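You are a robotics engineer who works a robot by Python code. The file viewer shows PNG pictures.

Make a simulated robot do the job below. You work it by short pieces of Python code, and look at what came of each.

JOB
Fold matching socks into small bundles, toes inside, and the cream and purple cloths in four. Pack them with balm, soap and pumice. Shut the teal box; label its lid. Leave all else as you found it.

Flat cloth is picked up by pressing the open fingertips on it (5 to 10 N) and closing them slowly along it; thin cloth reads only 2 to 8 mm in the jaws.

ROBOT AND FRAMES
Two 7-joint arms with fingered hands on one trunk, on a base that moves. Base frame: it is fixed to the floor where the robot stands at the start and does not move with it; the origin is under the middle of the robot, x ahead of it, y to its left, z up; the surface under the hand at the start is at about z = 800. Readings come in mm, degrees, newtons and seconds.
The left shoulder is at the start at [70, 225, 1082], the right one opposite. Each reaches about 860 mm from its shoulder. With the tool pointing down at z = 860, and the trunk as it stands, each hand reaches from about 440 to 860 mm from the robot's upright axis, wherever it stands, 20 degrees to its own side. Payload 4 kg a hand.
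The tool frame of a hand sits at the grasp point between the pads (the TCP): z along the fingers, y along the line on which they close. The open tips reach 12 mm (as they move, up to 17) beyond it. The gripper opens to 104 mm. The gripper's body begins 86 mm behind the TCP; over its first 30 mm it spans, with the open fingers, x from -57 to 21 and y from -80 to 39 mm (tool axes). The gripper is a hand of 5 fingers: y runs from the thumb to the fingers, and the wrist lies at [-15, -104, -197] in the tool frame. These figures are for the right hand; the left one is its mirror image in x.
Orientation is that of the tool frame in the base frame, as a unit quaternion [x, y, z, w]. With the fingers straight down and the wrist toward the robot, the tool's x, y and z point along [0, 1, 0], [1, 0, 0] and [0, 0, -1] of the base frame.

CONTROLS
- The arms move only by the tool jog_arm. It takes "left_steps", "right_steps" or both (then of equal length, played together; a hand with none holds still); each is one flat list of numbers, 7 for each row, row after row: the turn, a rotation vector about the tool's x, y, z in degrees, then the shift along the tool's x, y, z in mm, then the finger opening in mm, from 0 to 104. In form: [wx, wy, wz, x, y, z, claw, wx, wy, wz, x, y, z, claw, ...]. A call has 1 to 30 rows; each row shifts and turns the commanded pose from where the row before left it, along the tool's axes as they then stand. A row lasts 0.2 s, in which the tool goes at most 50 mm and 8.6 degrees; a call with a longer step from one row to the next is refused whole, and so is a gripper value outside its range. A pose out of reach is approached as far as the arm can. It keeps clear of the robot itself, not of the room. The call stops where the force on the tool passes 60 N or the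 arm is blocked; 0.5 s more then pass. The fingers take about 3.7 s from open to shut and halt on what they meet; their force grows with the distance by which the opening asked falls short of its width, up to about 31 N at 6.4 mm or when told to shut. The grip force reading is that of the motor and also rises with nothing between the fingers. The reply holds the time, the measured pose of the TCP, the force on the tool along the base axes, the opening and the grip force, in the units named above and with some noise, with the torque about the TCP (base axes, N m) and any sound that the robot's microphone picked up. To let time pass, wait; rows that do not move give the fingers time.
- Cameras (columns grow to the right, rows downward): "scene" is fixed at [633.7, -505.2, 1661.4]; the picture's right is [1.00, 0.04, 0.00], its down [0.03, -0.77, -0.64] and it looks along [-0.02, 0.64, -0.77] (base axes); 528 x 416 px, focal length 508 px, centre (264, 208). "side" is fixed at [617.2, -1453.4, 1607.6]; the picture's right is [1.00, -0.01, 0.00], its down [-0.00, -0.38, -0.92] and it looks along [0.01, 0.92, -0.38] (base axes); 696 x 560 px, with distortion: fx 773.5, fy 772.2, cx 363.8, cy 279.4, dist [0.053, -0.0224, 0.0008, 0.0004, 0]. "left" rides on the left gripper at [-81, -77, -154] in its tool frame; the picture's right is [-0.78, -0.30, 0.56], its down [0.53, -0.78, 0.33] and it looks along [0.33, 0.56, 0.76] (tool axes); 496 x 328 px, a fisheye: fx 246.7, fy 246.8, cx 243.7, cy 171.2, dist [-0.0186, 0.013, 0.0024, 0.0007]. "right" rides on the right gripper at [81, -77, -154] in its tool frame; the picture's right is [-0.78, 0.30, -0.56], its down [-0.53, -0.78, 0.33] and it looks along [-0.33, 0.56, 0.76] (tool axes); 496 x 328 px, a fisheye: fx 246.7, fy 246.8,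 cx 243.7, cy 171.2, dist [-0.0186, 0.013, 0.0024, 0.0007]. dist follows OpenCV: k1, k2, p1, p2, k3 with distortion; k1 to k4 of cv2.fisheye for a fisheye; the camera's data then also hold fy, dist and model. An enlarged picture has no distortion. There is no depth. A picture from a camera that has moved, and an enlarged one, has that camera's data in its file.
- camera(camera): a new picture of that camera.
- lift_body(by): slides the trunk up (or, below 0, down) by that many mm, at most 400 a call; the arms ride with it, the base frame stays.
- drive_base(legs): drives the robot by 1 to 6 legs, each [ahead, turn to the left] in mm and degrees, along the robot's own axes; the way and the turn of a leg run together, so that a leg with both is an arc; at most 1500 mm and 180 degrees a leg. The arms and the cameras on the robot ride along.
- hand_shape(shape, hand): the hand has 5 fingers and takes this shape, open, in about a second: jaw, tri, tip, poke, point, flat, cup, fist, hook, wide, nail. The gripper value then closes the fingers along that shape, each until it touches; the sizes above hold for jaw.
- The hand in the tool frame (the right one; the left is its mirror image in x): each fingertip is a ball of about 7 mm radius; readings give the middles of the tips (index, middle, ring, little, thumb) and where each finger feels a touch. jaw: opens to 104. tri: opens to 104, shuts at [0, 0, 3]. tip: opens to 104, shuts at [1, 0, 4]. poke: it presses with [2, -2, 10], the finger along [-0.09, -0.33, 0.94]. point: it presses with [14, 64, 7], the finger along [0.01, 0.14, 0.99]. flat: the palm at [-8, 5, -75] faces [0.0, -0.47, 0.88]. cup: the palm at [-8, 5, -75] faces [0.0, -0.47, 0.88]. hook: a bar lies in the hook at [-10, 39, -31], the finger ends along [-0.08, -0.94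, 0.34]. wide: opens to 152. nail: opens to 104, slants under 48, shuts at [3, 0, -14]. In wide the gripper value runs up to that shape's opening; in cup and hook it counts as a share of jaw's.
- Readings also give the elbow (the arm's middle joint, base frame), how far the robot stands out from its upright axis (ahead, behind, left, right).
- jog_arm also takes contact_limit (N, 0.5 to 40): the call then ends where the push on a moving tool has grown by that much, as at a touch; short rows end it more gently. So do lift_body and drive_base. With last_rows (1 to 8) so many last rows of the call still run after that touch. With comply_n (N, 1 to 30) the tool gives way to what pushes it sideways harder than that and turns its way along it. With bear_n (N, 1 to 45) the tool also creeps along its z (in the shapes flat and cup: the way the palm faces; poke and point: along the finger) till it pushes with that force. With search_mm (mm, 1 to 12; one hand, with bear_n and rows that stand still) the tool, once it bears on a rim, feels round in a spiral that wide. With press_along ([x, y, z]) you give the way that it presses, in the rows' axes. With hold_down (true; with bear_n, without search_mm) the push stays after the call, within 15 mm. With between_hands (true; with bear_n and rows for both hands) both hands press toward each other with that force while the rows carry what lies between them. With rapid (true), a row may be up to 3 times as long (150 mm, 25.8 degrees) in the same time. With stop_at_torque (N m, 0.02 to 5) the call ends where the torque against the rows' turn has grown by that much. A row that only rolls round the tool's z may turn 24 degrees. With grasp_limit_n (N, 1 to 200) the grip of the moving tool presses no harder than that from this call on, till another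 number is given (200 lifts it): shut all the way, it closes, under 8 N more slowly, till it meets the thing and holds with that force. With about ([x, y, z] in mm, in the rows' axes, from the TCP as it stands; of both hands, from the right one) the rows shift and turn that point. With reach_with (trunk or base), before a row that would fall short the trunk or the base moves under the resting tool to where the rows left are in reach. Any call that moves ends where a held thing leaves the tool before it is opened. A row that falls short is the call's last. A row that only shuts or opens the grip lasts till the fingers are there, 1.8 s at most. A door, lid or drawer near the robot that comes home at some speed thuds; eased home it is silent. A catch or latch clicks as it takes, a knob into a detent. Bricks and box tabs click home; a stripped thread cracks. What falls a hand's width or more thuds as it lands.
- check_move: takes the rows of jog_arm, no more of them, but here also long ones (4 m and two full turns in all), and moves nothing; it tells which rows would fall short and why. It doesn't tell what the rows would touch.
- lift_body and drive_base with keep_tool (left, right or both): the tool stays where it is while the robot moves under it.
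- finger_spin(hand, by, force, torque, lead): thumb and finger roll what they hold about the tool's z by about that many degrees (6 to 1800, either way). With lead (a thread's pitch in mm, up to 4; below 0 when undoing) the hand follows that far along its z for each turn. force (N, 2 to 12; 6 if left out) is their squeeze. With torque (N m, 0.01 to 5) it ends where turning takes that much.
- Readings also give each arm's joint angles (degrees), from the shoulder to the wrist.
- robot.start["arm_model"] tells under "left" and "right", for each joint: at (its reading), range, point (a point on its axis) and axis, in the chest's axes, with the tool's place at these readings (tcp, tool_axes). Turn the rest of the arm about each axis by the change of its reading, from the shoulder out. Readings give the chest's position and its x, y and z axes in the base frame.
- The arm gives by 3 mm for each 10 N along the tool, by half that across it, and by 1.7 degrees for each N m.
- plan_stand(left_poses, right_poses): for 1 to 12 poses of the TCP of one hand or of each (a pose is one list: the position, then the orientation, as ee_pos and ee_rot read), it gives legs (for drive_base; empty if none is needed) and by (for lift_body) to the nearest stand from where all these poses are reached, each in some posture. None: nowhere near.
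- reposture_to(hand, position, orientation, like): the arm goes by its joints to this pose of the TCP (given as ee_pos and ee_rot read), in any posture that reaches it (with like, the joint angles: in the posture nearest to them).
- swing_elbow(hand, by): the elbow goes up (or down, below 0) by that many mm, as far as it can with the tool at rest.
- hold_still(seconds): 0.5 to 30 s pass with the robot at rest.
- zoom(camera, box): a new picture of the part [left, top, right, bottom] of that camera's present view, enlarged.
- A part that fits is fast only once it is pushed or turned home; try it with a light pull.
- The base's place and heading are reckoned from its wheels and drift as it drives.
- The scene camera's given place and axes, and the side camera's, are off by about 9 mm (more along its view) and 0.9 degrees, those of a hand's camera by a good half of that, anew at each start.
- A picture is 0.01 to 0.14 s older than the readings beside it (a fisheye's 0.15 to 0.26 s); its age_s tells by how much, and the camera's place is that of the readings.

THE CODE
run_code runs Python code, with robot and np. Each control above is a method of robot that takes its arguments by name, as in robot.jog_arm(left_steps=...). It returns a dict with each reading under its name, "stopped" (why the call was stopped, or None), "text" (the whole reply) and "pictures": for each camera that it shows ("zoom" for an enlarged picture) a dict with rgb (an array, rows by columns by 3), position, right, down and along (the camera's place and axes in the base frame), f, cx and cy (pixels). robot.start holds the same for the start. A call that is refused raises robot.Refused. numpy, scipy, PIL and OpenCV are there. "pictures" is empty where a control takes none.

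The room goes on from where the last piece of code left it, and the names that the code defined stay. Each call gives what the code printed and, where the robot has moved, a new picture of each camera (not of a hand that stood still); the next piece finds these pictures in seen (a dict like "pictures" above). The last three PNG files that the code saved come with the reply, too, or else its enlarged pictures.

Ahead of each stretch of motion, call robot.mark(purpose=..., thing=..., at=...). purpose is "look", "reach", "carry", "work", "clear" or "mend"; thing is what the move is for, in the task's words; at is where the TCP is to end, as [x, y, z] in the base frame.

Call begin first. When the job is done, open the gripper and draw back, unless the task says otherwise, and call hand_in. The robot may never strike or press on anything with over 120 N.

Request:
begin()

```text
The code runs in /workdir/runs/start0.
time_s: 0.0
left_ee_pos: [543.7, 248.9, 946.8]
left_ee_rot: [0.707, 0.707, 0.0, 0.0]
left_contact_force: [0.0, 0.0, 0.0]
left_ft_torque: [0.0, 0.0, 0.0]
left_opening: 103.7
left_grasp_force: 0.0
left_shape: jaw
left_fingertips: [[-6.4, 57.9, 3.4], [10.6, 58.4, 3.9], [27.7, 60.4, -0.1], [43.2, 57.3, -19.2], [0.5, -59.0, 2.1]]
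left_joint angles: [61.1, 50.9, -41.1, 115.3, 53.8, -96.0, 45.3]
left_elbow: [269.0, 473.0, 990.0]
right_ee_pos: [496.2, -289.4, 951.2]
right_ee_rot: [0.707, 0.707, 0.0, 0.0]
right_contact_force: [0.0, 0.0, 0.0]
right_ft_torque: [0.0, 0.0, 0.0]
right_opening: 103.7
right_grasp_force: 0.1
right_shape: jaw
right_fingertips: [[6.5, 57.8, 2.6], [-11.4, 58.9, 4.1], [-28.1, 58.9, 0.0], [-42.9, 56.2, -18.9], [0.1, -59.8, 1.6]]
right_joint angles: [53.0, 60.9, -31.4, 123.7, -120.3, 95.2, -135.7]
right_elbow: [216.0, -508.0, 994.0]
trunk travel left (down, up): [-577.0, 363.0]
robot x, y, heading: [0.1, 2.3, 0.2]
stands out: [620.0, 270.0, 550.0, 590.0]
chest position: [0.2, -0.1, 1082.0]
chest axes: [[1.0, 0.0, -0.0002], [0.0, 1.0, 0.0], [0.0002, 0.0, 1.0]]
at 0 s; pictures: scene, right, left, side
```

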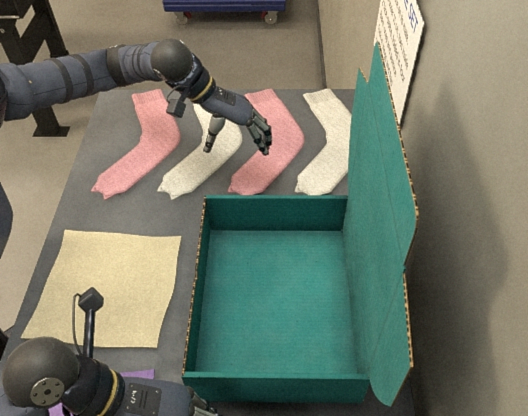

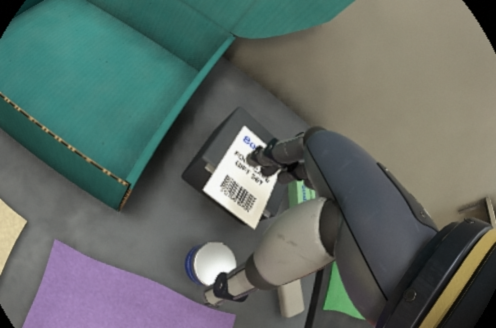

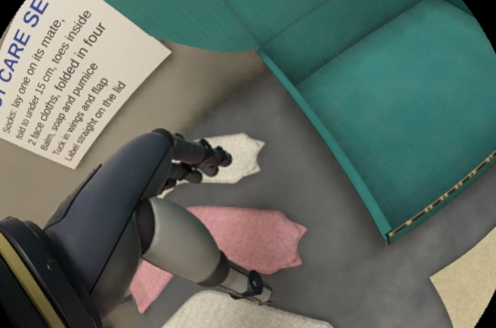

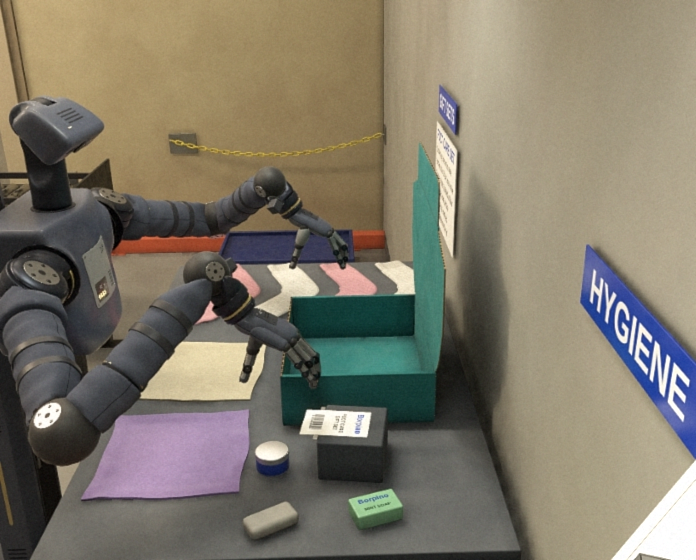

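```python
import json
from PIL import Image
print(robot.start.keys())
for k,v in robot.start['pictures'].items():
    print(k,{a:(b if a!='rgb' else b.shape) for a,b in v.items()})
print(robot.start['arm_model'])
z=robot.zoom(camera='left',box=[0,0,200,180])
print(z['text'])
print({a:(b if a!='rgb' else b.shape) for a,b in z['pictures']['zoom'].items()})
z2=robot.zoom(camera='side',box=[220,380,440,560])
z3=robot.zoom(camera='scene',box=[70,70,370,220])
```

```text
dict_keys(['stopped', 'text', 'time_s', 'left_ee_pos', 'left_ee_rot', 'left_contact_force', 'left_ft_torque', 'left_opening', 'left_grasp_force', 'left_shape', 'left_fingertips', 'left_joint angles', 'left_elbow', 'right_ee_pos', 'right_ee_rot', 'right_contact_force', 'right_ft_torque', 'right_opening', 'right_grasp_force', 'right_shape', 'right_fingertips', 'right_joint angles', 'right_elbow', 'trunk travel left (down, up)', 'robot x, y, heading', 'stands out', 'chest position', 'chest axes', 'pictures', 'arm_model'])
scene {'position': array([ 633.7, -505.2, 1661.4]), 'right': array([0.9993, 0.0364, 0.    ]), 'down': array([ 0.0279, -0.7651, -0.6433]), 'along': array([-0.0234,  0.6429, -0.7656]), 'f': 508.5, 'cx': 264.0, 'cy': 208.0, 'age_s': 0.031, 'rgb': (416, 528, 3)}
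right {'position': array([ 419. , -208.2, 1105. ]), 'right': array([ 0.2939, -0.7772,  0.5564]), 'down': array([-0.7772, -0.5332, -0.3342]), 'along': array([ 0.5563, -0.3342, -0.7608]), 'f': 246.7, 'cx': 243.7, 'cy': 171.2, 'fy': 246.8, 'dist': array([-0.0186,  0.013 ,  0.0024,  0.0007]), 'model': 'fisheye', 'age_s': 0.191, 'rgb': (328, 496, 3)}
left {'position': array([ 466.8,  168. , 1102. ]), 'right': array([-0.2966, -0.7759, -0.5568]), 'down': array([-0.776 ,  0.5356, -0.333 ]), 'along': array([ 0.5566,  0.3334, -0.7609]), 'f': 246.7, 'cx': 243.7, 'cy': 171.2, 'fy': 246.8, 'dist': array([-0.0186,  0.013 ,  0.0024,  0.0007]), 'model': 'fisheye', 'age_s': 0.2, 'rgb': (328, 496, 3)}
side {'position': array([  617.2, -1453.4,  1607.6]), 'right': array([ 0.9999, -0.0126,  0.    ]), 'down': array([-0.0048, -0.3824, -0.924 ]), 'along': array([ 0.0117,  0.9239, -0.3825]), 'f': 773.5, 'cx': 363.8, 'cy': 279.4, 'fy': 772.2, 'dist': array([ 0.053 , -0.0224,  0.0008,  0.0004,  0.    ]), 'model': 'radial', 'age_s': 0.018, 'rgb': (560, 696, 3)}
{'left': {'at': [61.12, 50.86, -41.06, 115.34, 53.8, -96.02, 45.31], 'range': [[-66.0, 170.0], [-23.0, 147.0], [-147.0, 147.0], [2.0, 144.0], [-164.0, 164.0], [-115.0, 115.0], [-172.0, 172.0]], 'point': [[69.8, 155.0, 0.1], [69.8, 225.0, 0.1], [124.5, 301.8, -30.1], [268.4, 472.7, -92.2], [334.5, 413.0, -44.1], [439.0, 264.1, 62.3], [472.1, 264.0, 18.4]], 'axis': [[0.0, -1.0, 0.0], [0.4829, 0.0, 0.8757], [-0.5528, -0.7756, 0.3048], [0.1949, -0.476, -0.8576], [-0.4957, 0.7067, -0.5048], [-0.5678, -0.7035, -0.4273], [-0.6016, 0.0004, 0.7988]], 'slides': [False, False, False, False, False, False, False], 'tcp': [543.4, 249.0, -135.0], 'tool_axes': [[0.0, 1.0, -0.0005], [1.0, 0.0, -0.0003], [-0.0003, -0.0005, -1.0]]}, 'right': {'at': [52.97, 60.89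, -31.4, 123.67, -120.25, 95.17, -135.66], 'range': [[-66.0, 170.0], [-23.0, 147.0], [-147.0, 147.0], [2.0, 144.0], [-164.0, 164.0], [-115.0, 115.0], [-172.0, 172.0]], 'point': [[69.8, -155.0, 0.1], [69.8, -225.0, 0.1], [108.3, -311.5, -28.9], [215.5, -508.2, -88.4], [282.8, -451.0, -39.1], [391.3, -304.4, 66.6], [424.5, -304.4, 22.7]], 'axis': [[0.0, -1.0, 0.0], [-0.6022, 0.0, -0.7984], [0.3884, -0.8737, -0.2929], [-0.2816, -0.4152, 0.865], [0.5149, 0.6953, 0.5014], [-0.5575, 0.7159, -0.4203], [0.6022, 0.0003, -0.7984]], 'slides': [False, False, False, False, False, False, False], 'tcp': [495.9, -289.3, -130.6], 'tool_axes': [[0.0006, 1.0, 0.0008], [1.0, -0.0006, 0.0005], [0.0005, 0.0008, -1.0]]}}
0.91 times; it has an f, cx and cy of its own
{'position': array([ 466.8,  168. , 1102. ]), 'right': array([-0.2966, -0.7759, -0.5568]), 'down': array([-0.776 ,  0.5356, -0.333 ]), 'along': array([ 0.5566,  0.3334, -0.7609]), 'f': 225.5, 'cx': 483.3, 'cy': 483.3, 'age_s': 0.2, 'rgb': (496, 496, 3)}
at 0 s; pictures: 002_zoom.png, 003_zoom.png, 004_zoom.png
```

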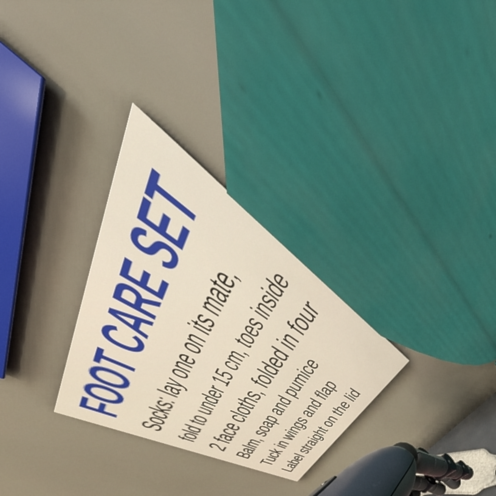

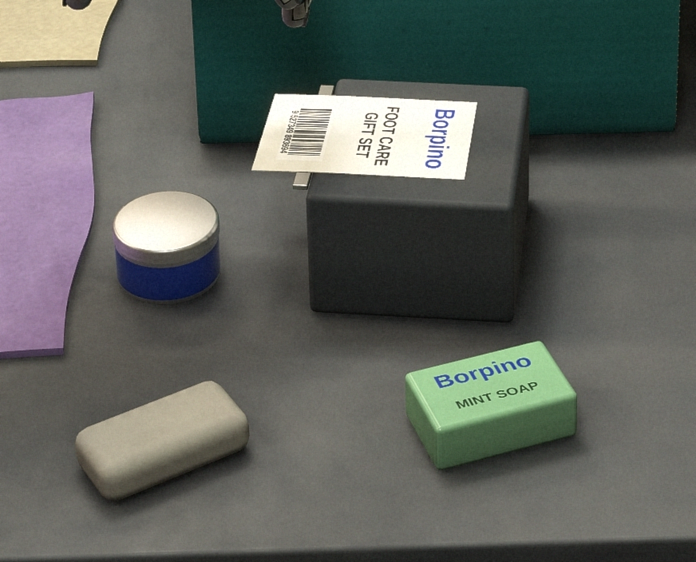

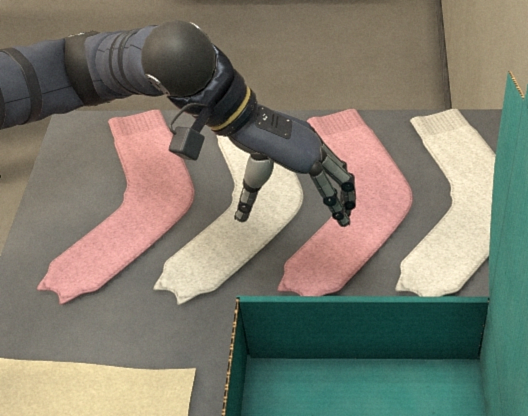

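```python
import cv2, os
from scipy.spatial.transform import Rotation as R
np.set_printoptions(precision=1,suppress=True,linewidth=160)
def ray(c,u,v):
    f=c['f']; fy=c.get('fy',f)
    m=c.get('model',None)
    if m=='fisheye':
        K=np.array([[f,0,c['cx']],[0,fy,c['cy']],[0,0,1.]])
        p=cv2.fisheye.undistortPoints(np.array([[[u,v]]],float),K,np.array(c['dist'],float))[0,0]
    elif m=='radial':
        K=np.array([[f,0,c['cx']],[0,fy,c['cy']],[0,0,1.]])
        p=cv2.undistortPoints(np.array([[[u,v]]],float),K,np.array(c['dist'],float))[0,0]
    else:
        p=[(u-c['cx'])/f,(v-c['cy'])/fy]
    d=p[0]*np.array(c['right'])+p[1]*np.array(c['down'])+np.array(c['along'])
    return np.array(c['position'],float), d/np.linalg.norm(d)
def onz(c,u,v,z=800):
    o,d=ray(c,u,v); return o+d*(z-o[2])/d[2]
def onplane(c,u,v,p0,n):
    o,d=ray(c,u,v); return o+d*np.dot(np.array(p0)-o,n)/np.dot(d,n)
def proj(c,P):
    P=np.atleast_2d(np.array(P,float))-np.array(c['position'])
    X=np.stack([P@np.array(c['right']),P@np.array(c['down']),P@np.array(c['along'])],1)
    f=c['f']; fy=c.get('fy',f); m=c.get('model',None)
    K=np.array([[f,0,c['cx']],[0,fy,c['cy']],[0,0,1.]])
    if m=='fisheye':
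        r=np.hypot(X[:,0],X[:,1]); th=np.arctan2(r,X[:,2]); k=c['dist']
        td=th*(1+k[0]*th**2+k[1]*th**4+k[2]*th**6+k[3]*th**8)
        s=td/np.maximum(r,1e-9)
        return np.stack([c['cx']+f*X[:,0]*s,c['cy']+fy*X[:,1]*s],1)
    if m=='radial':
        return cv2.projectPoints(X.reshape(-1,1,3),np.zeros(3),np.zeros(3),K,np.array(c['dist'],float))[0].reshape(-1,2)
    return np.stack([c['cx']+f*X[:,0]/X[:,2],c['cy']+fy*X[:,1]/X[:,2]],1)
def tri(*obs):
    A=np.zeros((3,3));b=np.zeros(3);rs=[]
    for c,u,v in obs:
        o,d=ray(c,u,v);M=np.eye(3)-np.outer(d,d);A+=M;b+=M@o;rs.append((o,d))
    p=np.linalg.solve(A,b)
    return p,[round(float(np.linalg.norm(np.cross(p-o,d))),1) for o,d in rs]
def ortho(c,x0,x1,y0,y1,z=800,s=2.0,grid=50,name=None):
    # top view: up = +y, right = +x
    xs=np.arange(x0,x1,1/s); ys=np.arange(y1,y0,-1/s)
    X,Y=np.meshgrid(xs,ys)
    uv=proj(c,np.stack([X.ravel(),Y.ravel(),np.full(X.size,z)],1)).astype(np.float32)
    im=cv2.remap(np.ascontiguousarray(c['rgb']),uv[:,0].reshape(X.shape),uv[:,1].reshape(X.shape),cv2.INTER_CUBIC)
    im=np.ascontiguousarray(im)
    if grid:
        ov=im.copy()
        for x in range(int(np.ceil(x0/grid)*grid),int(x1),grid):
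            cv2.line(ov,(int((x-x0)*s),0),(int((x-x0)*s),im.shape[0]),(255,255,0),1)
        for y in range(int(np.ceil(y0/grid)*grid),int(y1),grid):
            cv2.line(ov,(0,int((y1-y)*s)),(im.shape[1],int((y1-y)*s)),(255,255,0),1)
        im=cv2.addWeighted(ov,0.35,im,0.65,0)
        for x in range(int(np.ceil(x0/grid)*grid),int(x1),grid):
            cv2.putText(im,str(x),(int((x-x0)*s)+2,12),cv2.FONT_HERSHEY_SIMPLEX,0.4,(255,255,0),1)
        for y in range(int(np.ceil(y0/grid)*grid),int(y1),grid):
            cv2.putText(im,str(y),(2,int((y1-y)*s)-2),cv2.FONT_HERSHEY_SIMPLEX,0.4,(255,255,0),1)
    if name: Image.fromarray(im).save(name)
    return im
def Z(cam,box):
    return robot.zoom(camera=cam,box=[int(b) for b in box])['pictures']['zoom']
S0=robot.start['pictures']
ortho(S0['scene'],200,950,-250,600,s=1.2,name='o_scene.png')
ortho(S0['side'],200,950,-600,600,s=0.9,name='o_side.png')
za=Z('scene',[170,20,440,416]); Image.fromarray(za['rgb']).resize((za['rgb'].shape[1]*2,za['rgb'].shape[0]*2),Image.LANCZOS).save('a.png')
print(za['rgb'].shape)
```

```text
(416, 528, 3)
at 0 s; pictures: o_scene.png, o_side.png, a.png
```

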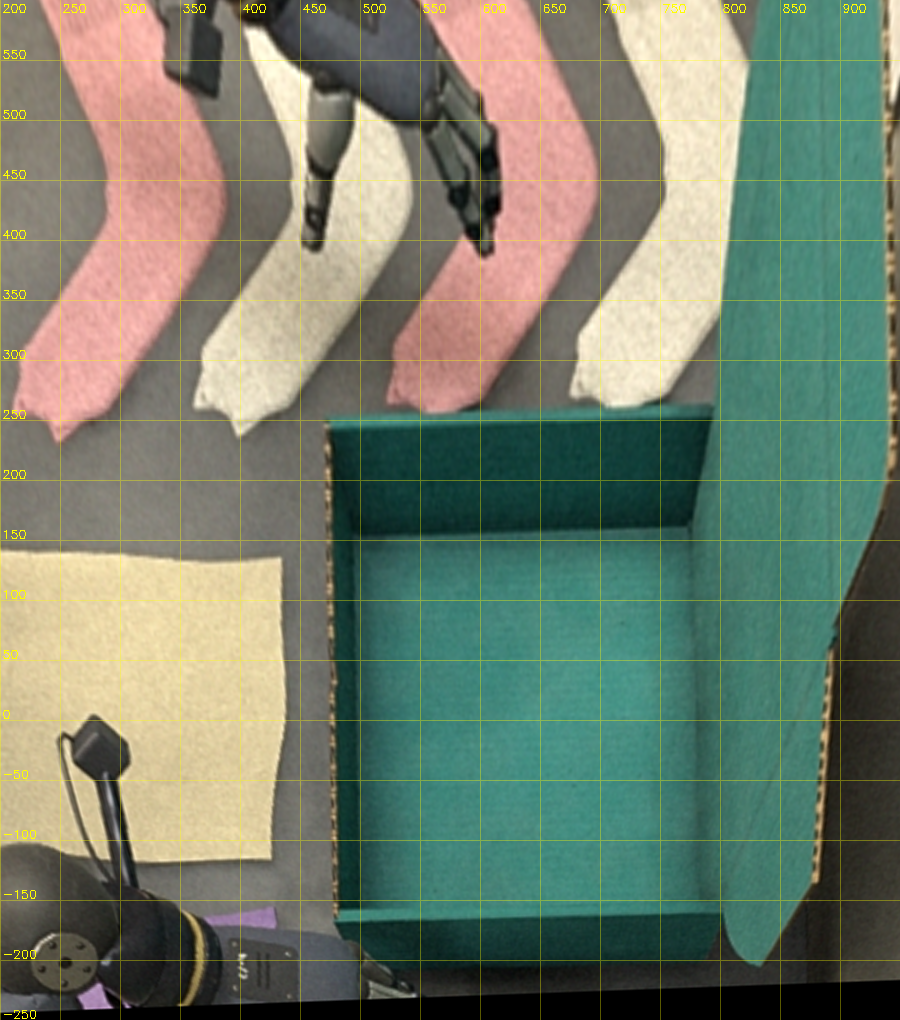

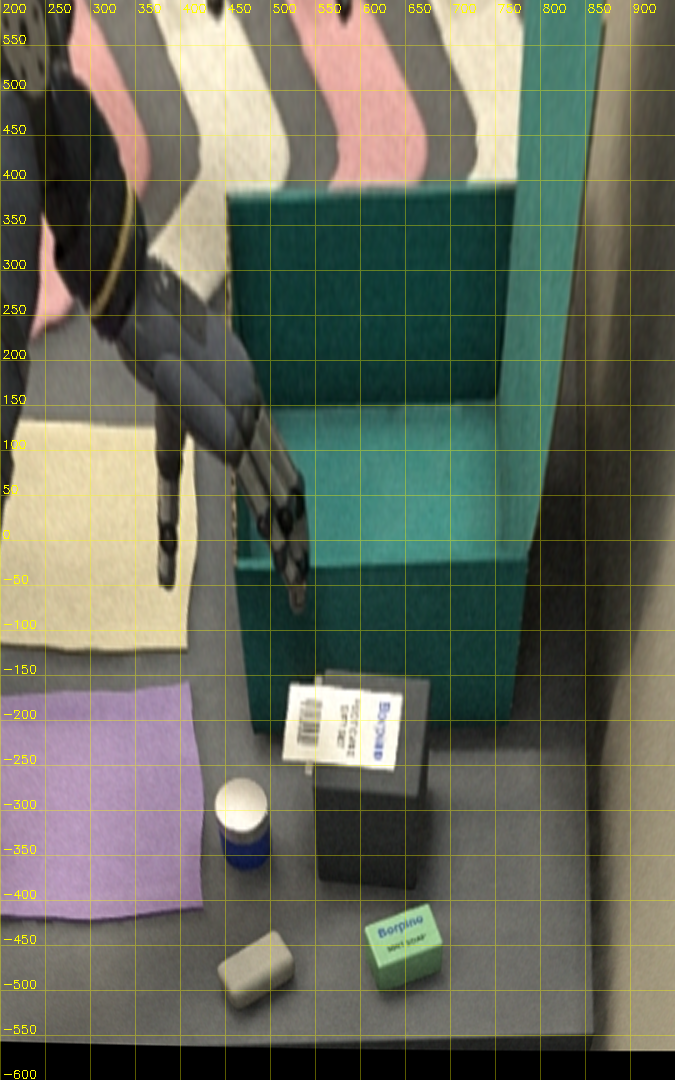

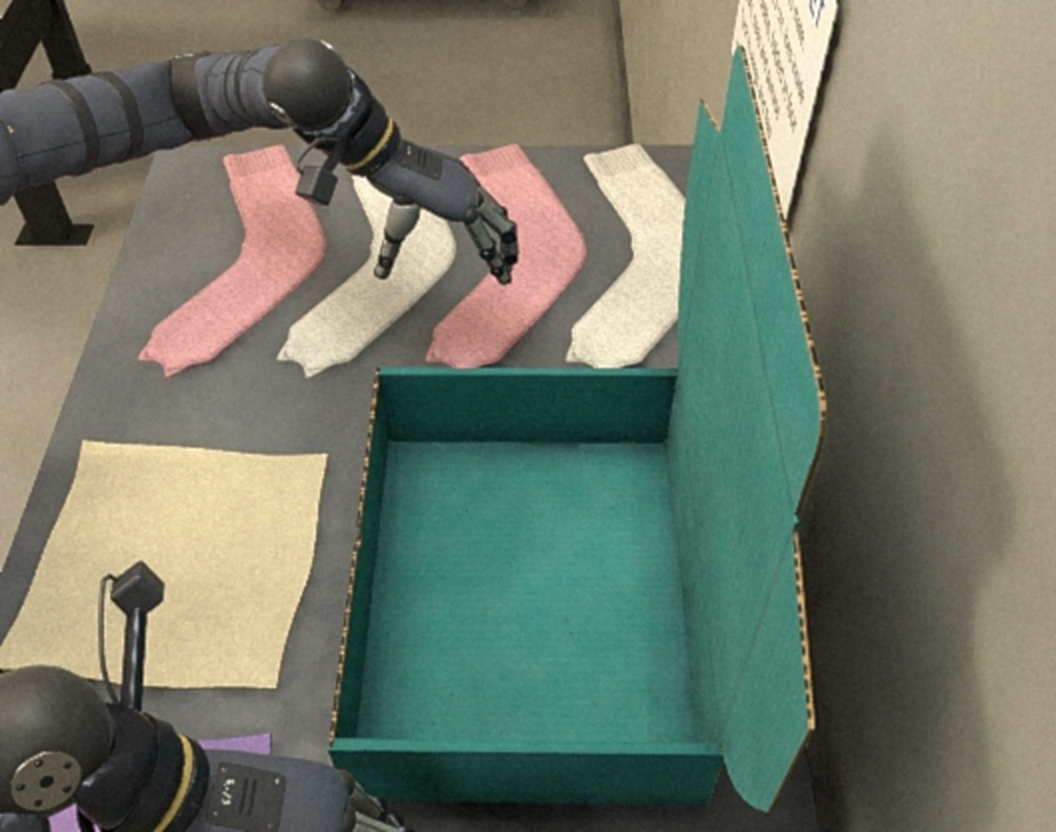

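```python
def save(im,name,k=1):
    if isinstance(im,dict): im=im['rgb']
    I=Image.fromarray(np.ascontiguousarray(im))
    if k!=1: I=I.resize((int(I.width*k),int(I.height*k)),Image.LANCZOS)
    I.save(name)
zs1=Z('side',[270,130,500,430]); save(zs1,'a.png',1.6)
zs2=Z('scene',[320,30,450,230]); save(zs2,'b.png',2)
zs3=Z('scene',[320,230,450,416]); save(zs3,'c.png',2)
for z in (zs1,zs2,zs3): print({a:(b if a!='rgb' else b.shape) for a,b in z.items()})
```

```text
{'position': array([  617.2, -1453.4,  1607.6]), 'right': array([ 1., -0.,  0.]), 'down': array([-0. , -0.4, -0.9]), 'along': array([ 0. ,  0.9, -0.4]), 'f': 1449.5, 'cx': 308.4, 'cy': 279.8, 'age_s': 0.018, 'rgb': (562, 696, 3)}
{'position': array([ 633.7, -505.2, 1661.4]), 'right': array([1., 0., 0.]), 'down': array([ 0. , -0.8, -0.6]), 'along': array([-0. ,  0.6, -0.8]), 'f': 1057.6, 'cx': 12.3, 'cy': 370.2, 'age_s': 0.031, 'rgb': (416, 528, 3)}
{'position': array([ 633.7, -505.2, 1661.4]), 'right': array([1., 0., 0.]), 'down': array([ 0. , -0.8, -0.6]), 'along': array([-0. ,  0.6, -0.8]), 'f': 1137.2, 'cx': -6.6, 'cy': -49.2, 'age_s': 0.031, 'rgb': (416, 528, 3)}
at 0 s; pictures: a.png, b.png, c.png
```

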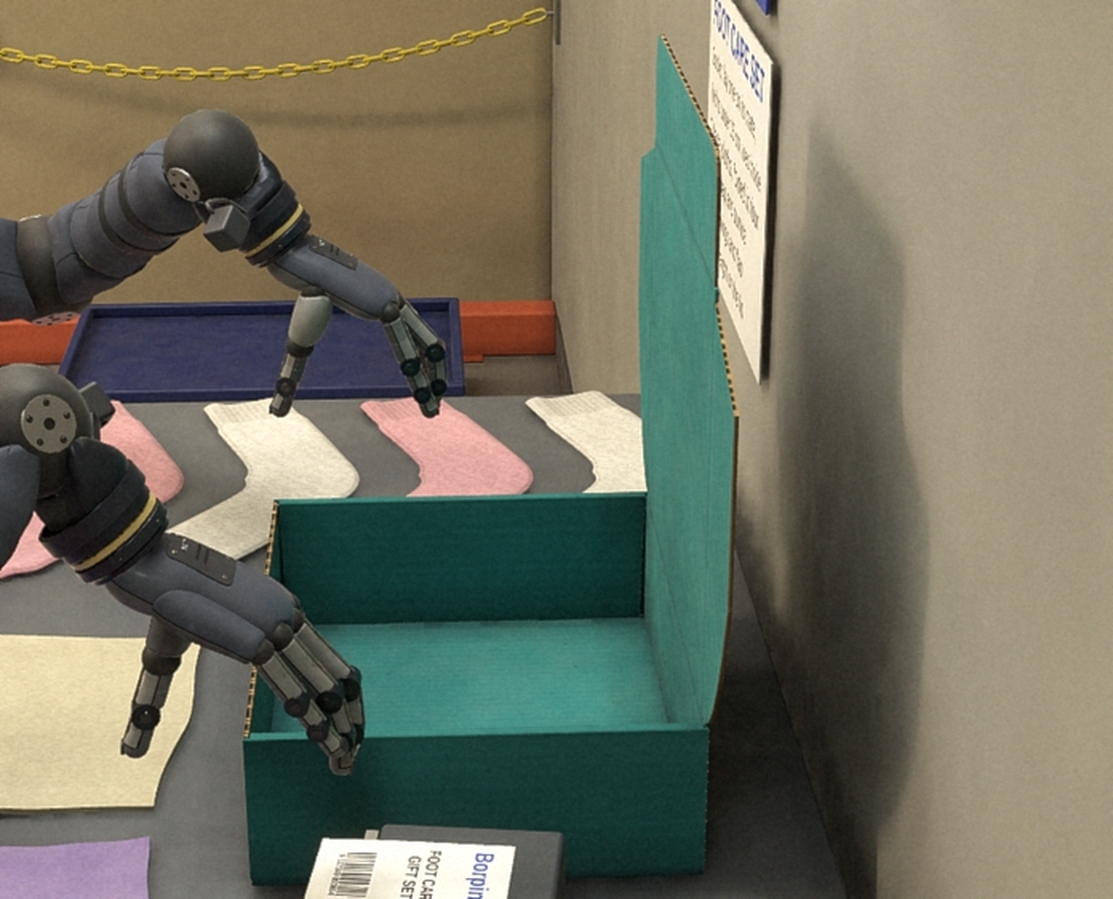

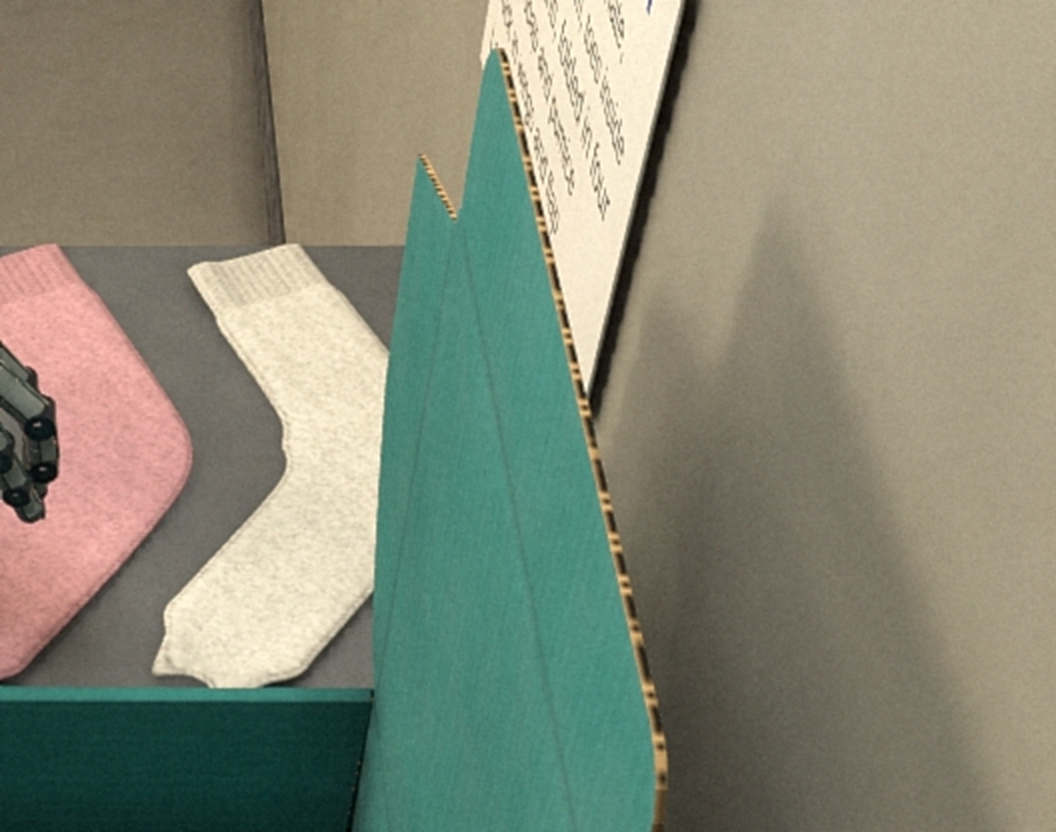

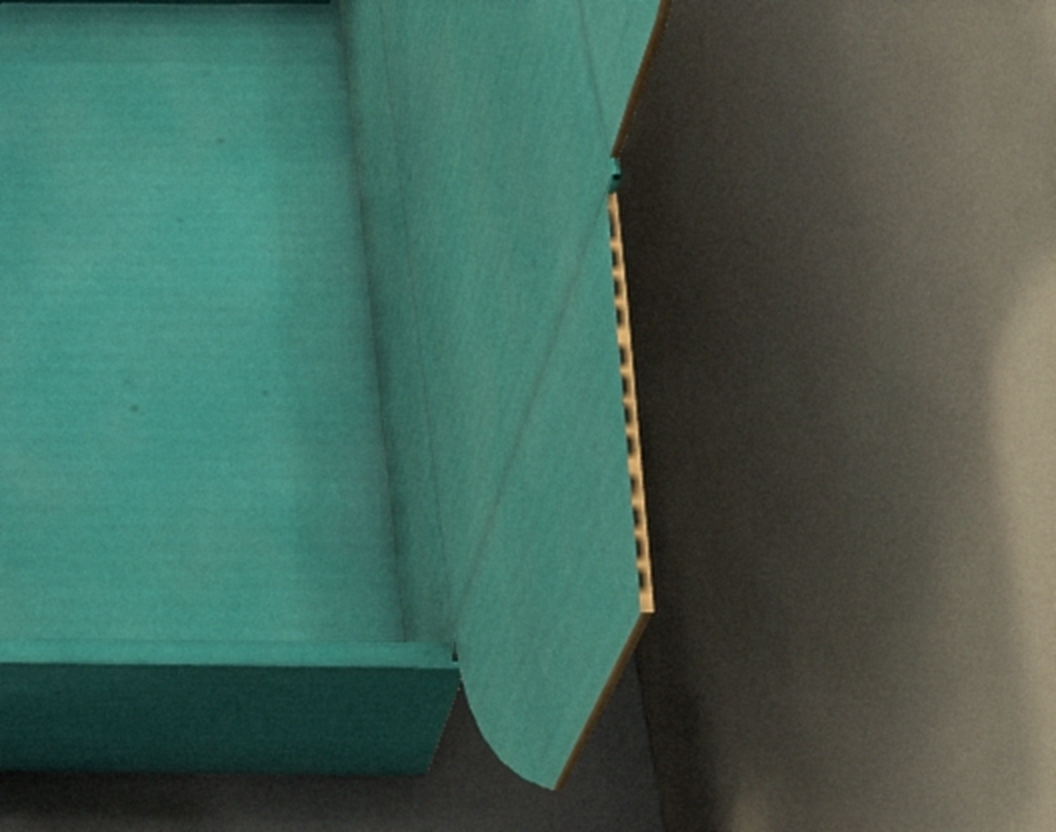

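```python
zl=Z('left',[150,0,496,250]); save(zl,'a.png',2)
zr=Z('right',[0,0,360,230]); save(zr,'b.png',2)
zr2=Z('right',[160,90,340,328]); save(zr2,'c.png',2)
for z in (zl,zr,zr2): print({a:(b if a!='rgb' else b.shape) for a,b in z.items()})
```

```text
{'position': array([ 466.8,  168. , 1102. ]), 'right': array([-0.3, -0.8, -0.6]), 'down': array([-0.8,  0.5, -0.3]), 'along': array([ 0.6,  0.3, -0.8]), 'f': 184.4, 'cx': 100.4, 'cy': 395.2, 'age_s': 0.2, 'rgb': (496, 496, 3)}
{'position': array([ 419. , -208.2, 1105. ]), 'right': array([ 0.3, -0.8,  0.6]), 'down': array([-0.8, -0.5, -0.3]), 'along': array([ 0.6, -0.3, -0.8]), 'f': 178.6, 'cx': 382.9, 'cy': 382.9, 'age_s': 0.191, 'rgb': (496, 496, 3)}
{'position': array([ 419. , -208.2, 1105. ]), 'right': array([ 0.3, -0.8,  0.6]), 'down': array([-0.8, -0.5, -0.3]), 'along': array([ 0.6, -0.3, -0.8]), 'f': 428.7, 'cx': 232.6, 'cy': 155.3, 'age_s': 0.191, 'rgb': (496, 496, 3)}
at 0 s; pictures: a.png, b.png, c.png
```

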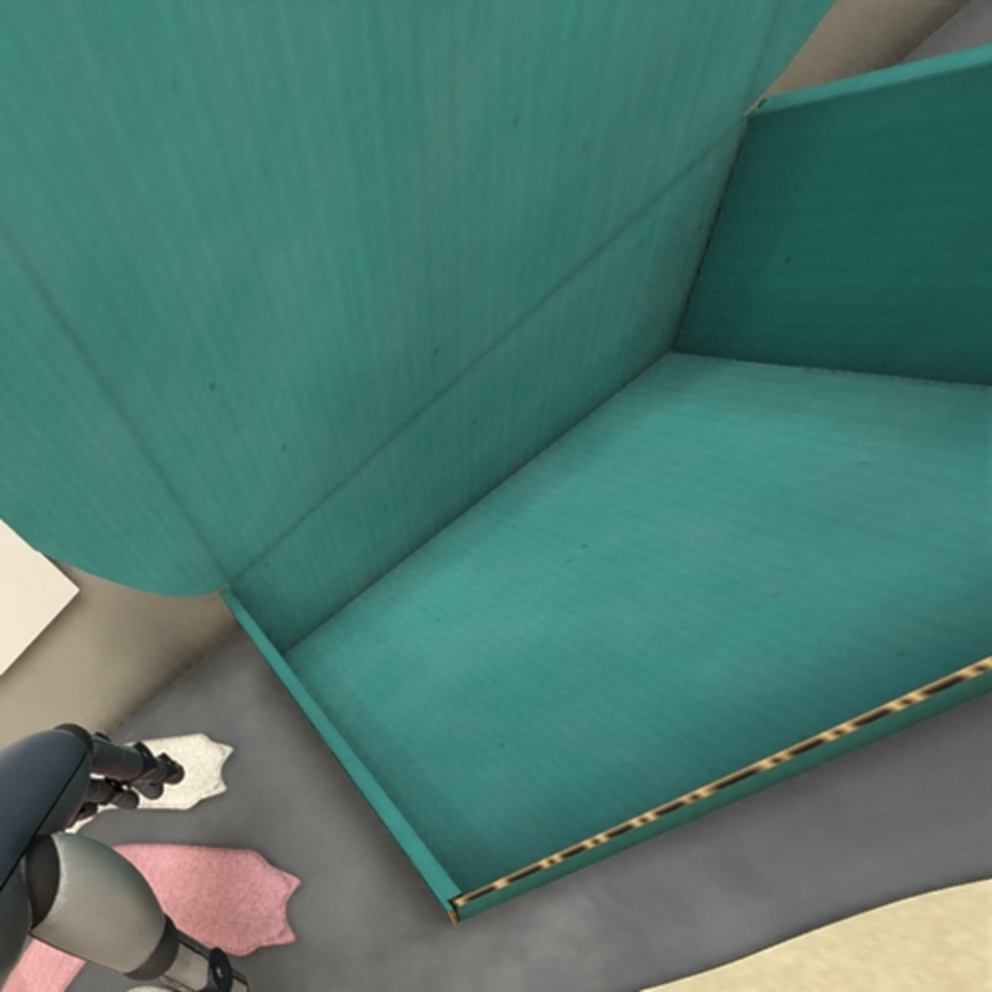

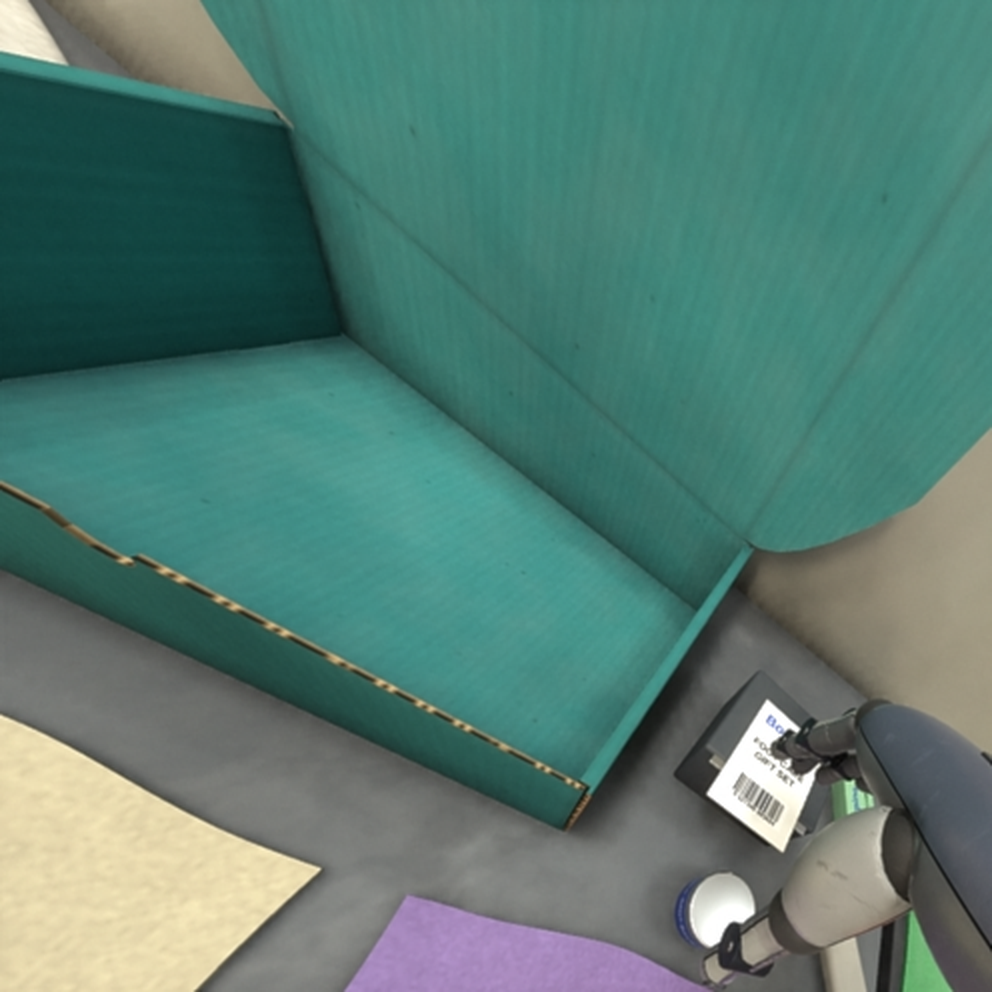

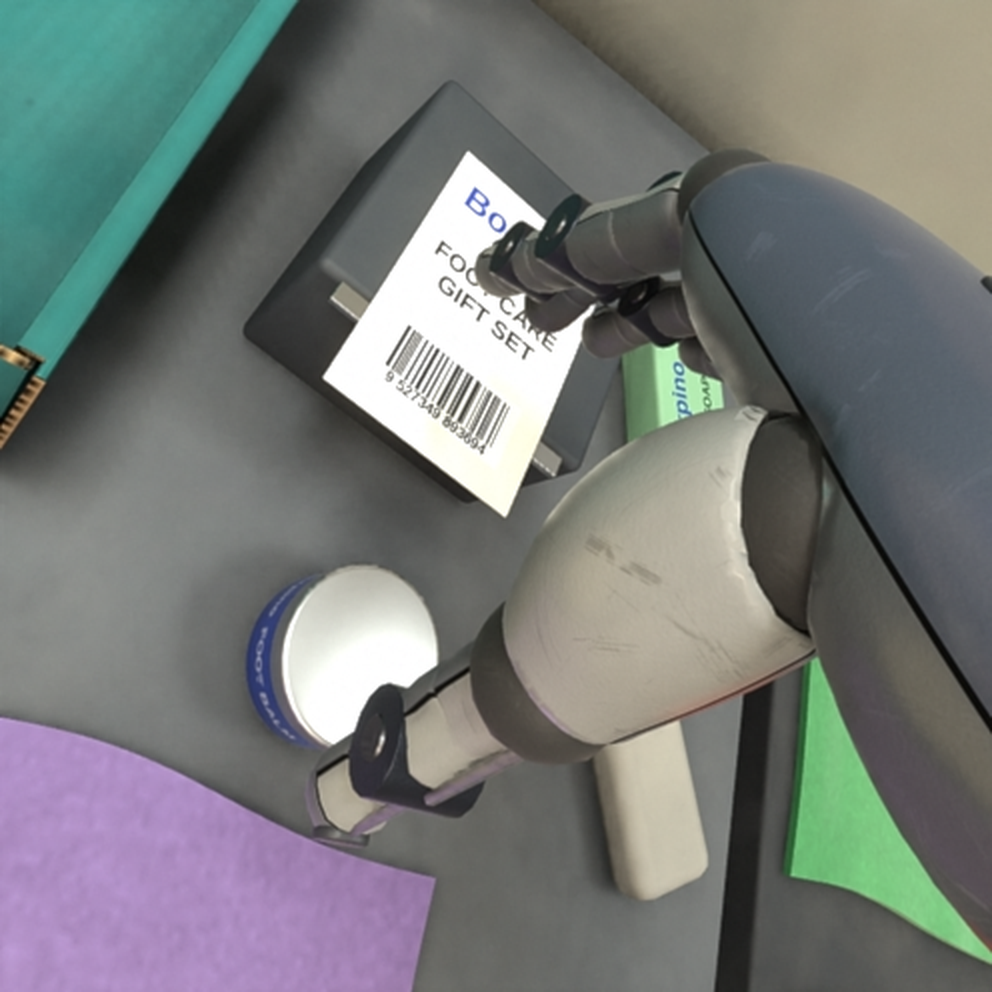

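```python
st=robot.start
def pose(r,h):
    return np.array(r[h+'_ee_pos'],float), R.from_quat(r[h+'_ee_rot'])
def tips(r,h):
    p,q=pose(r,h); return p+q.apply(np.array(r[h+'_fingertips'],float))
print(tips(st,'left'),tips(st,'right'))
# rough points
P={}
P['ibBL']=tri((zl,143,326.5),(zr,171.5,167))
P['ibBR']=tri((zl,337,175.5),(zr,348.5,304.5))
P['hL']=tri((zl,112.5,295),(zr,145,62))
P['hR']=tri((zl,374,57.5),(zr,375,272))
for k,v in P.items(): print(k,v)
for n,(u,v) in dict(frb=(567,830),cream=(321,869),purple=(408,896)).items(): print(n,onz(zr,u/2,v/2,800))
print('frt',tri((zr,294,395),(zs1,245/1.6,740/1.6)))
print('flt',tri((zl,225,451),(zs1,275/1.6,501/1.6)))
for n,(u,v) in dict(w1=(233,748),w2=(226,791),p1=(301,882),p2=(296,940)).items(): print(n,onz(zl,u/2,v/2,803))
```

```text
[[601.6 242.5 943.4]
 [602.1 259.5 942.9]
 [604.1 276.6 946.9]
 [601.  292.1 966. ]
 [484.7 249.4 944.7]] [[ 554.  -282.9  948.6]
 [ 555.1 -300.8  947.1]
 [ 555.1 -317.5  951.2]
 [ 552.4 -332.3  970.1]
 [ 436.4 -289.3  949.6]]
ibBL (array([757.1, 151.1, 810.9]), [3.7, 3.7])
ibBR (array([ 767.6, -187.7,  806.6]), [0.5, 0.5])
hL (array([771.7, 165.4, 903.6]), [2.0, 2.0])
hR (array([ 778.8, -197.3,  903. ]), [0.6, 0.6])
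frb [ 487.3 -207.5  800. ]
cream [ 412.3 -113.8  800. ]
purple [ 414.5 -155.3  800. ]
frt (array([ 484.3, -206.1,  899.8]), [3.8, 3.8])
flt (array([479.3, 162.2, 896.9]), [7.7, 7.7])
w1 [707.1 247.1 803. ]
w2 [666.9 273.2 803. ]
p1 [551.9 244.8 803. ]
p2 [514.3 268.8 803. ]
at 0 s; pictures: none, as the robot has not moved
```

```python
def cam(name): return robot.camera(camera=name)['pictures'][name]
def patches(camname,pts,half=22,out='m.png',tile=300,cols=4,c=None):
    # returns dict name -> (zoomcam, u0, v0, scale): tile pixel -> zoom pixel
    c=c or cam(camname); info={}; tiles=[]
    for n,p in pts.items():
        u,v=proj(c,p)[0]
        H,W=c['rgb'].shape[:2]
        hb=max(half,30)
        l=int(np.clip(u-hb,0,W-2*hb)); t=int(np.clip(v-hb,0,H-2*hb))
        z=Z(camname,[l,t,l+2*hb,t+2*hb])
        uu,vv=proj(z,p)[0]
        k=z['f']/c['f']; hw=half*k; s=2*hw/tile
        M=np.array([[s,0,uu-hw],[0,s,vv-hw]])
        im=cv2.warpAffine(np.ascontiguousarray(z['rgb']),M,(tile,tile),flags=cv2.INTER_CUBIC|cv2.WARP_INVERSE_MAP)
        for g in range(0,tile,50):
            cv2.line(im,(g,0),(g,5),(255,0,0),1); cv2.line(im,(0,g),(5,g),(255,0,0),1)
        cv2.drawMarker(im,(tile//2,tile//2),(255,0,0),cv2.MARKER_CROSS,10,1)
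        cv2.putText(im,n,(8,22),cv2.FONT_HERSHEY_SIMPLEX,0.6,(255,60,60),2)
        i=len(tiles); info[n]=(z,uu-hw,vv-hw,s,(i%cols)*tile,(i//cols)*tile); tiles.append(im)
    while len(tiles)%cols: tiles.append(np.zeros((tile,tile,3),np.uint8))
    save(np.vstack([np.hstack(tiles[i:i+cols]) for i in range(0,len(tiles),cols)]),out)
    return info
def ob(info,n,U,V):
    z,u0,v0,s,ox,oy=info[n]; return (z,u0+(U-ox)*s,v0+(V-oy)*s)
G=dict(ibBL=[760,152,803],ibBR=[767,-188,803],frb=[487,-207,800],frt=[484,-206,900],flt=[479,162,900],hR=[776,-200,903],
       creamR=[412,-114,803],creamL=[415,135,803],purpL=[414,-155,803],purpR=[425,-408,803],
       Lth=tips(st,'left')[4],Rth=tips(st,'right')[4],w2=[667,273,803],p2=[514,269,803],labA=[525,-290,875],labB=[525,-350,875])
Isc=patches('scene',{k:G[k] for k in ['ibBL','frb','frt','flt','hR','creamR','creamL','purpL','Lth','w2','p2']},out='a.png',half=16)
Isd=patches('side',{k:G[k] for k in ['ibBL','frb','frt','flt','hR','creamR','purpL','purpR','Lth','Rth','labA','labB']},out='b.png',half=20)
Irt=patches('right',{k:G[k] for k in ['frb','frt','hR','creamR','purpL','purpR','Rth','labA','labB','ibBL']},out='c.png',half=20)
```

```text
at 0 s; pictures: a.png, b.png, c.png
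```

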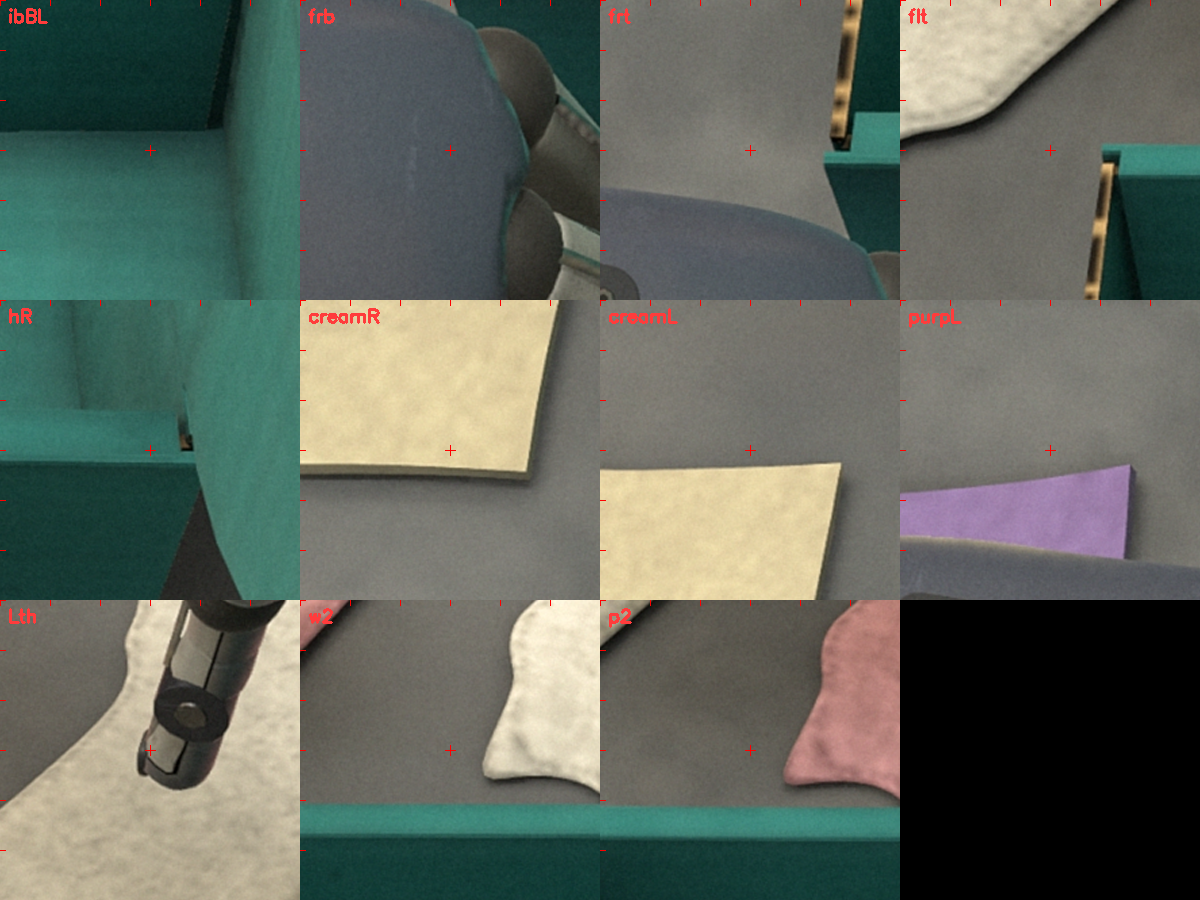

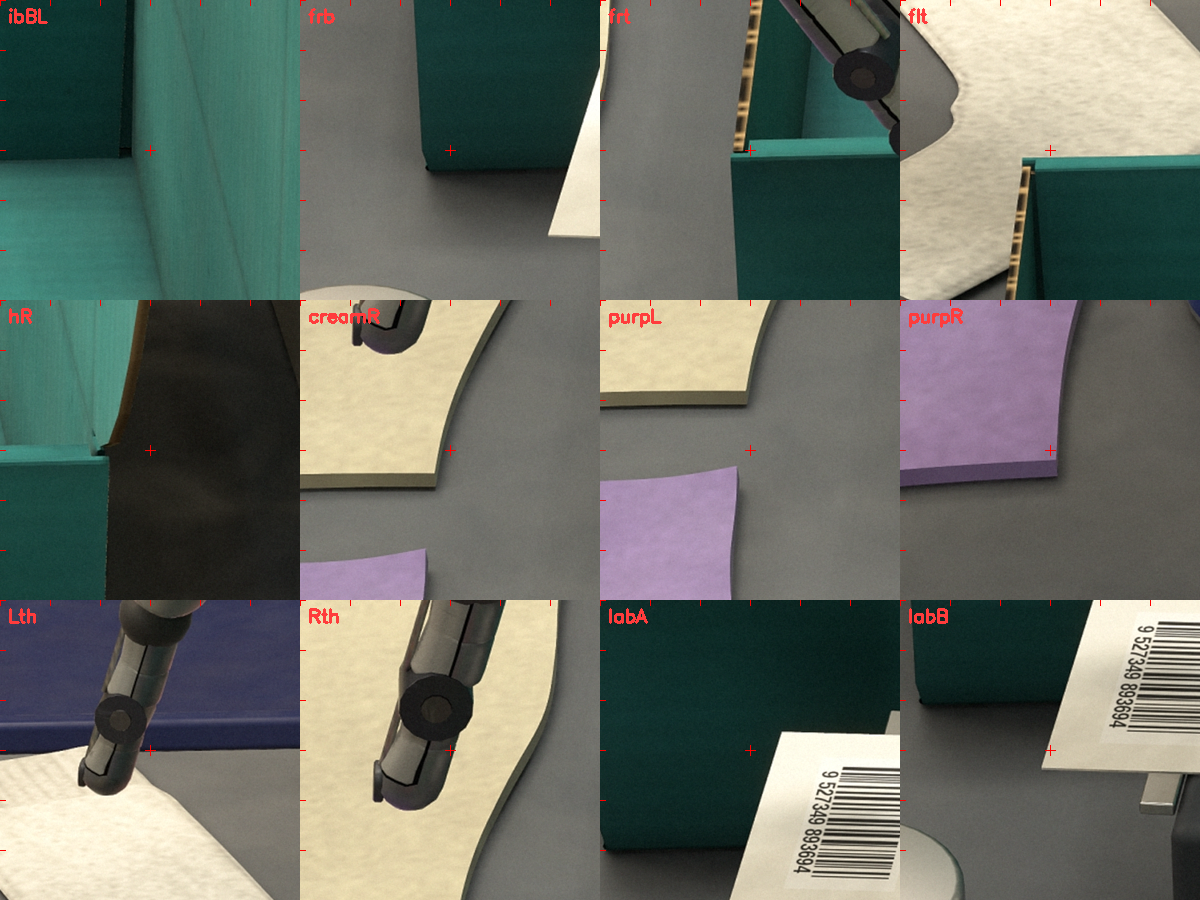

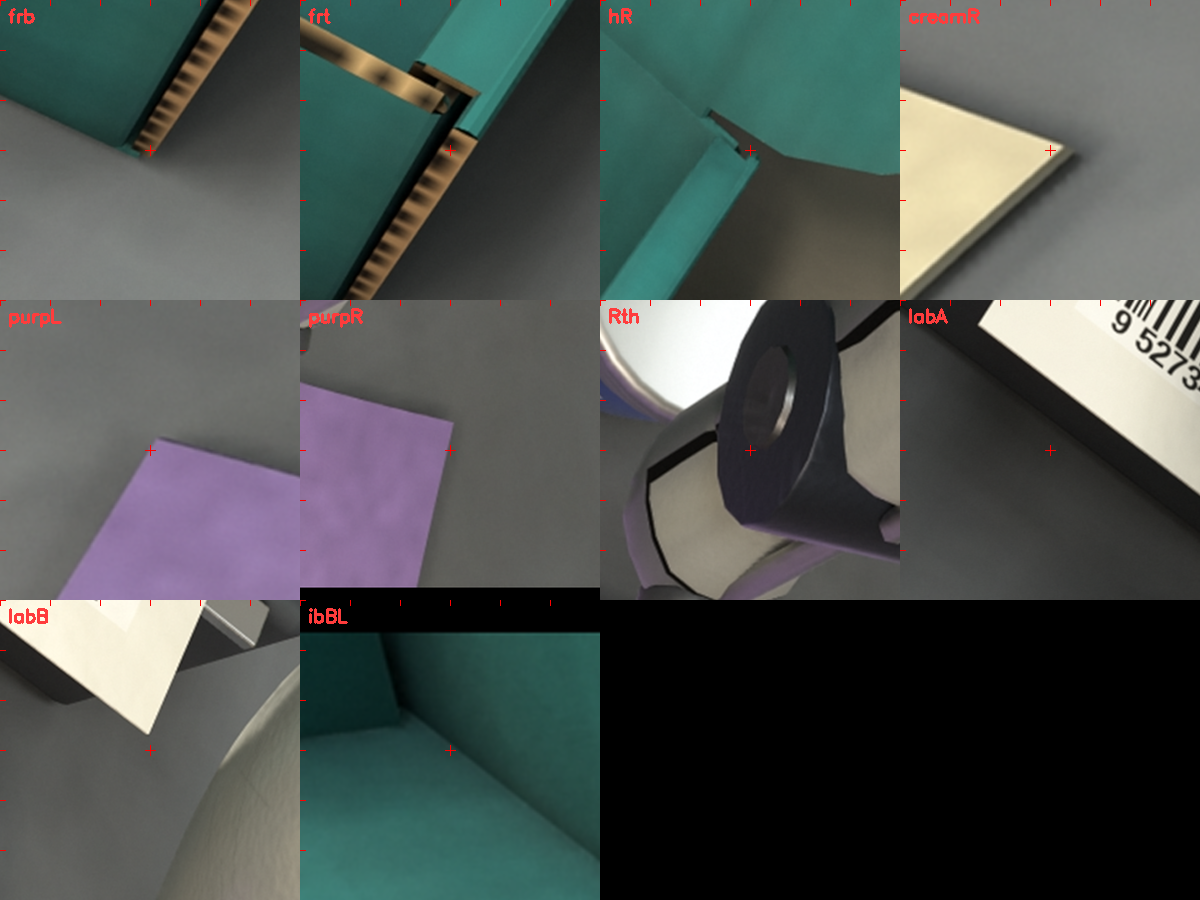

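```python
Ilf=patches('left',{k:G[k] for k in ['ibBL','flt','creamL','w2','p2','hR','Lth']},out='a.png',half=20)
G['Lidx']=tips(st,'left')[0]; G['Ridx']=tips(st,'right')[0]
G['hL']=[771,165,903]
G['wingRt']=[790,-290,1170]; G['wingLt']=[780,250,1170]
I2=patches('side',{k:G[k] for k in ['Lidx','Ridx','hL']},out='b.png',half=20)
I3=patches('scene',{k:G[k] for k in ['Lidx','hL']},out='c.png',half=16)
```

```text
at 0 s; pictures: a.png, b.png, c.png
```

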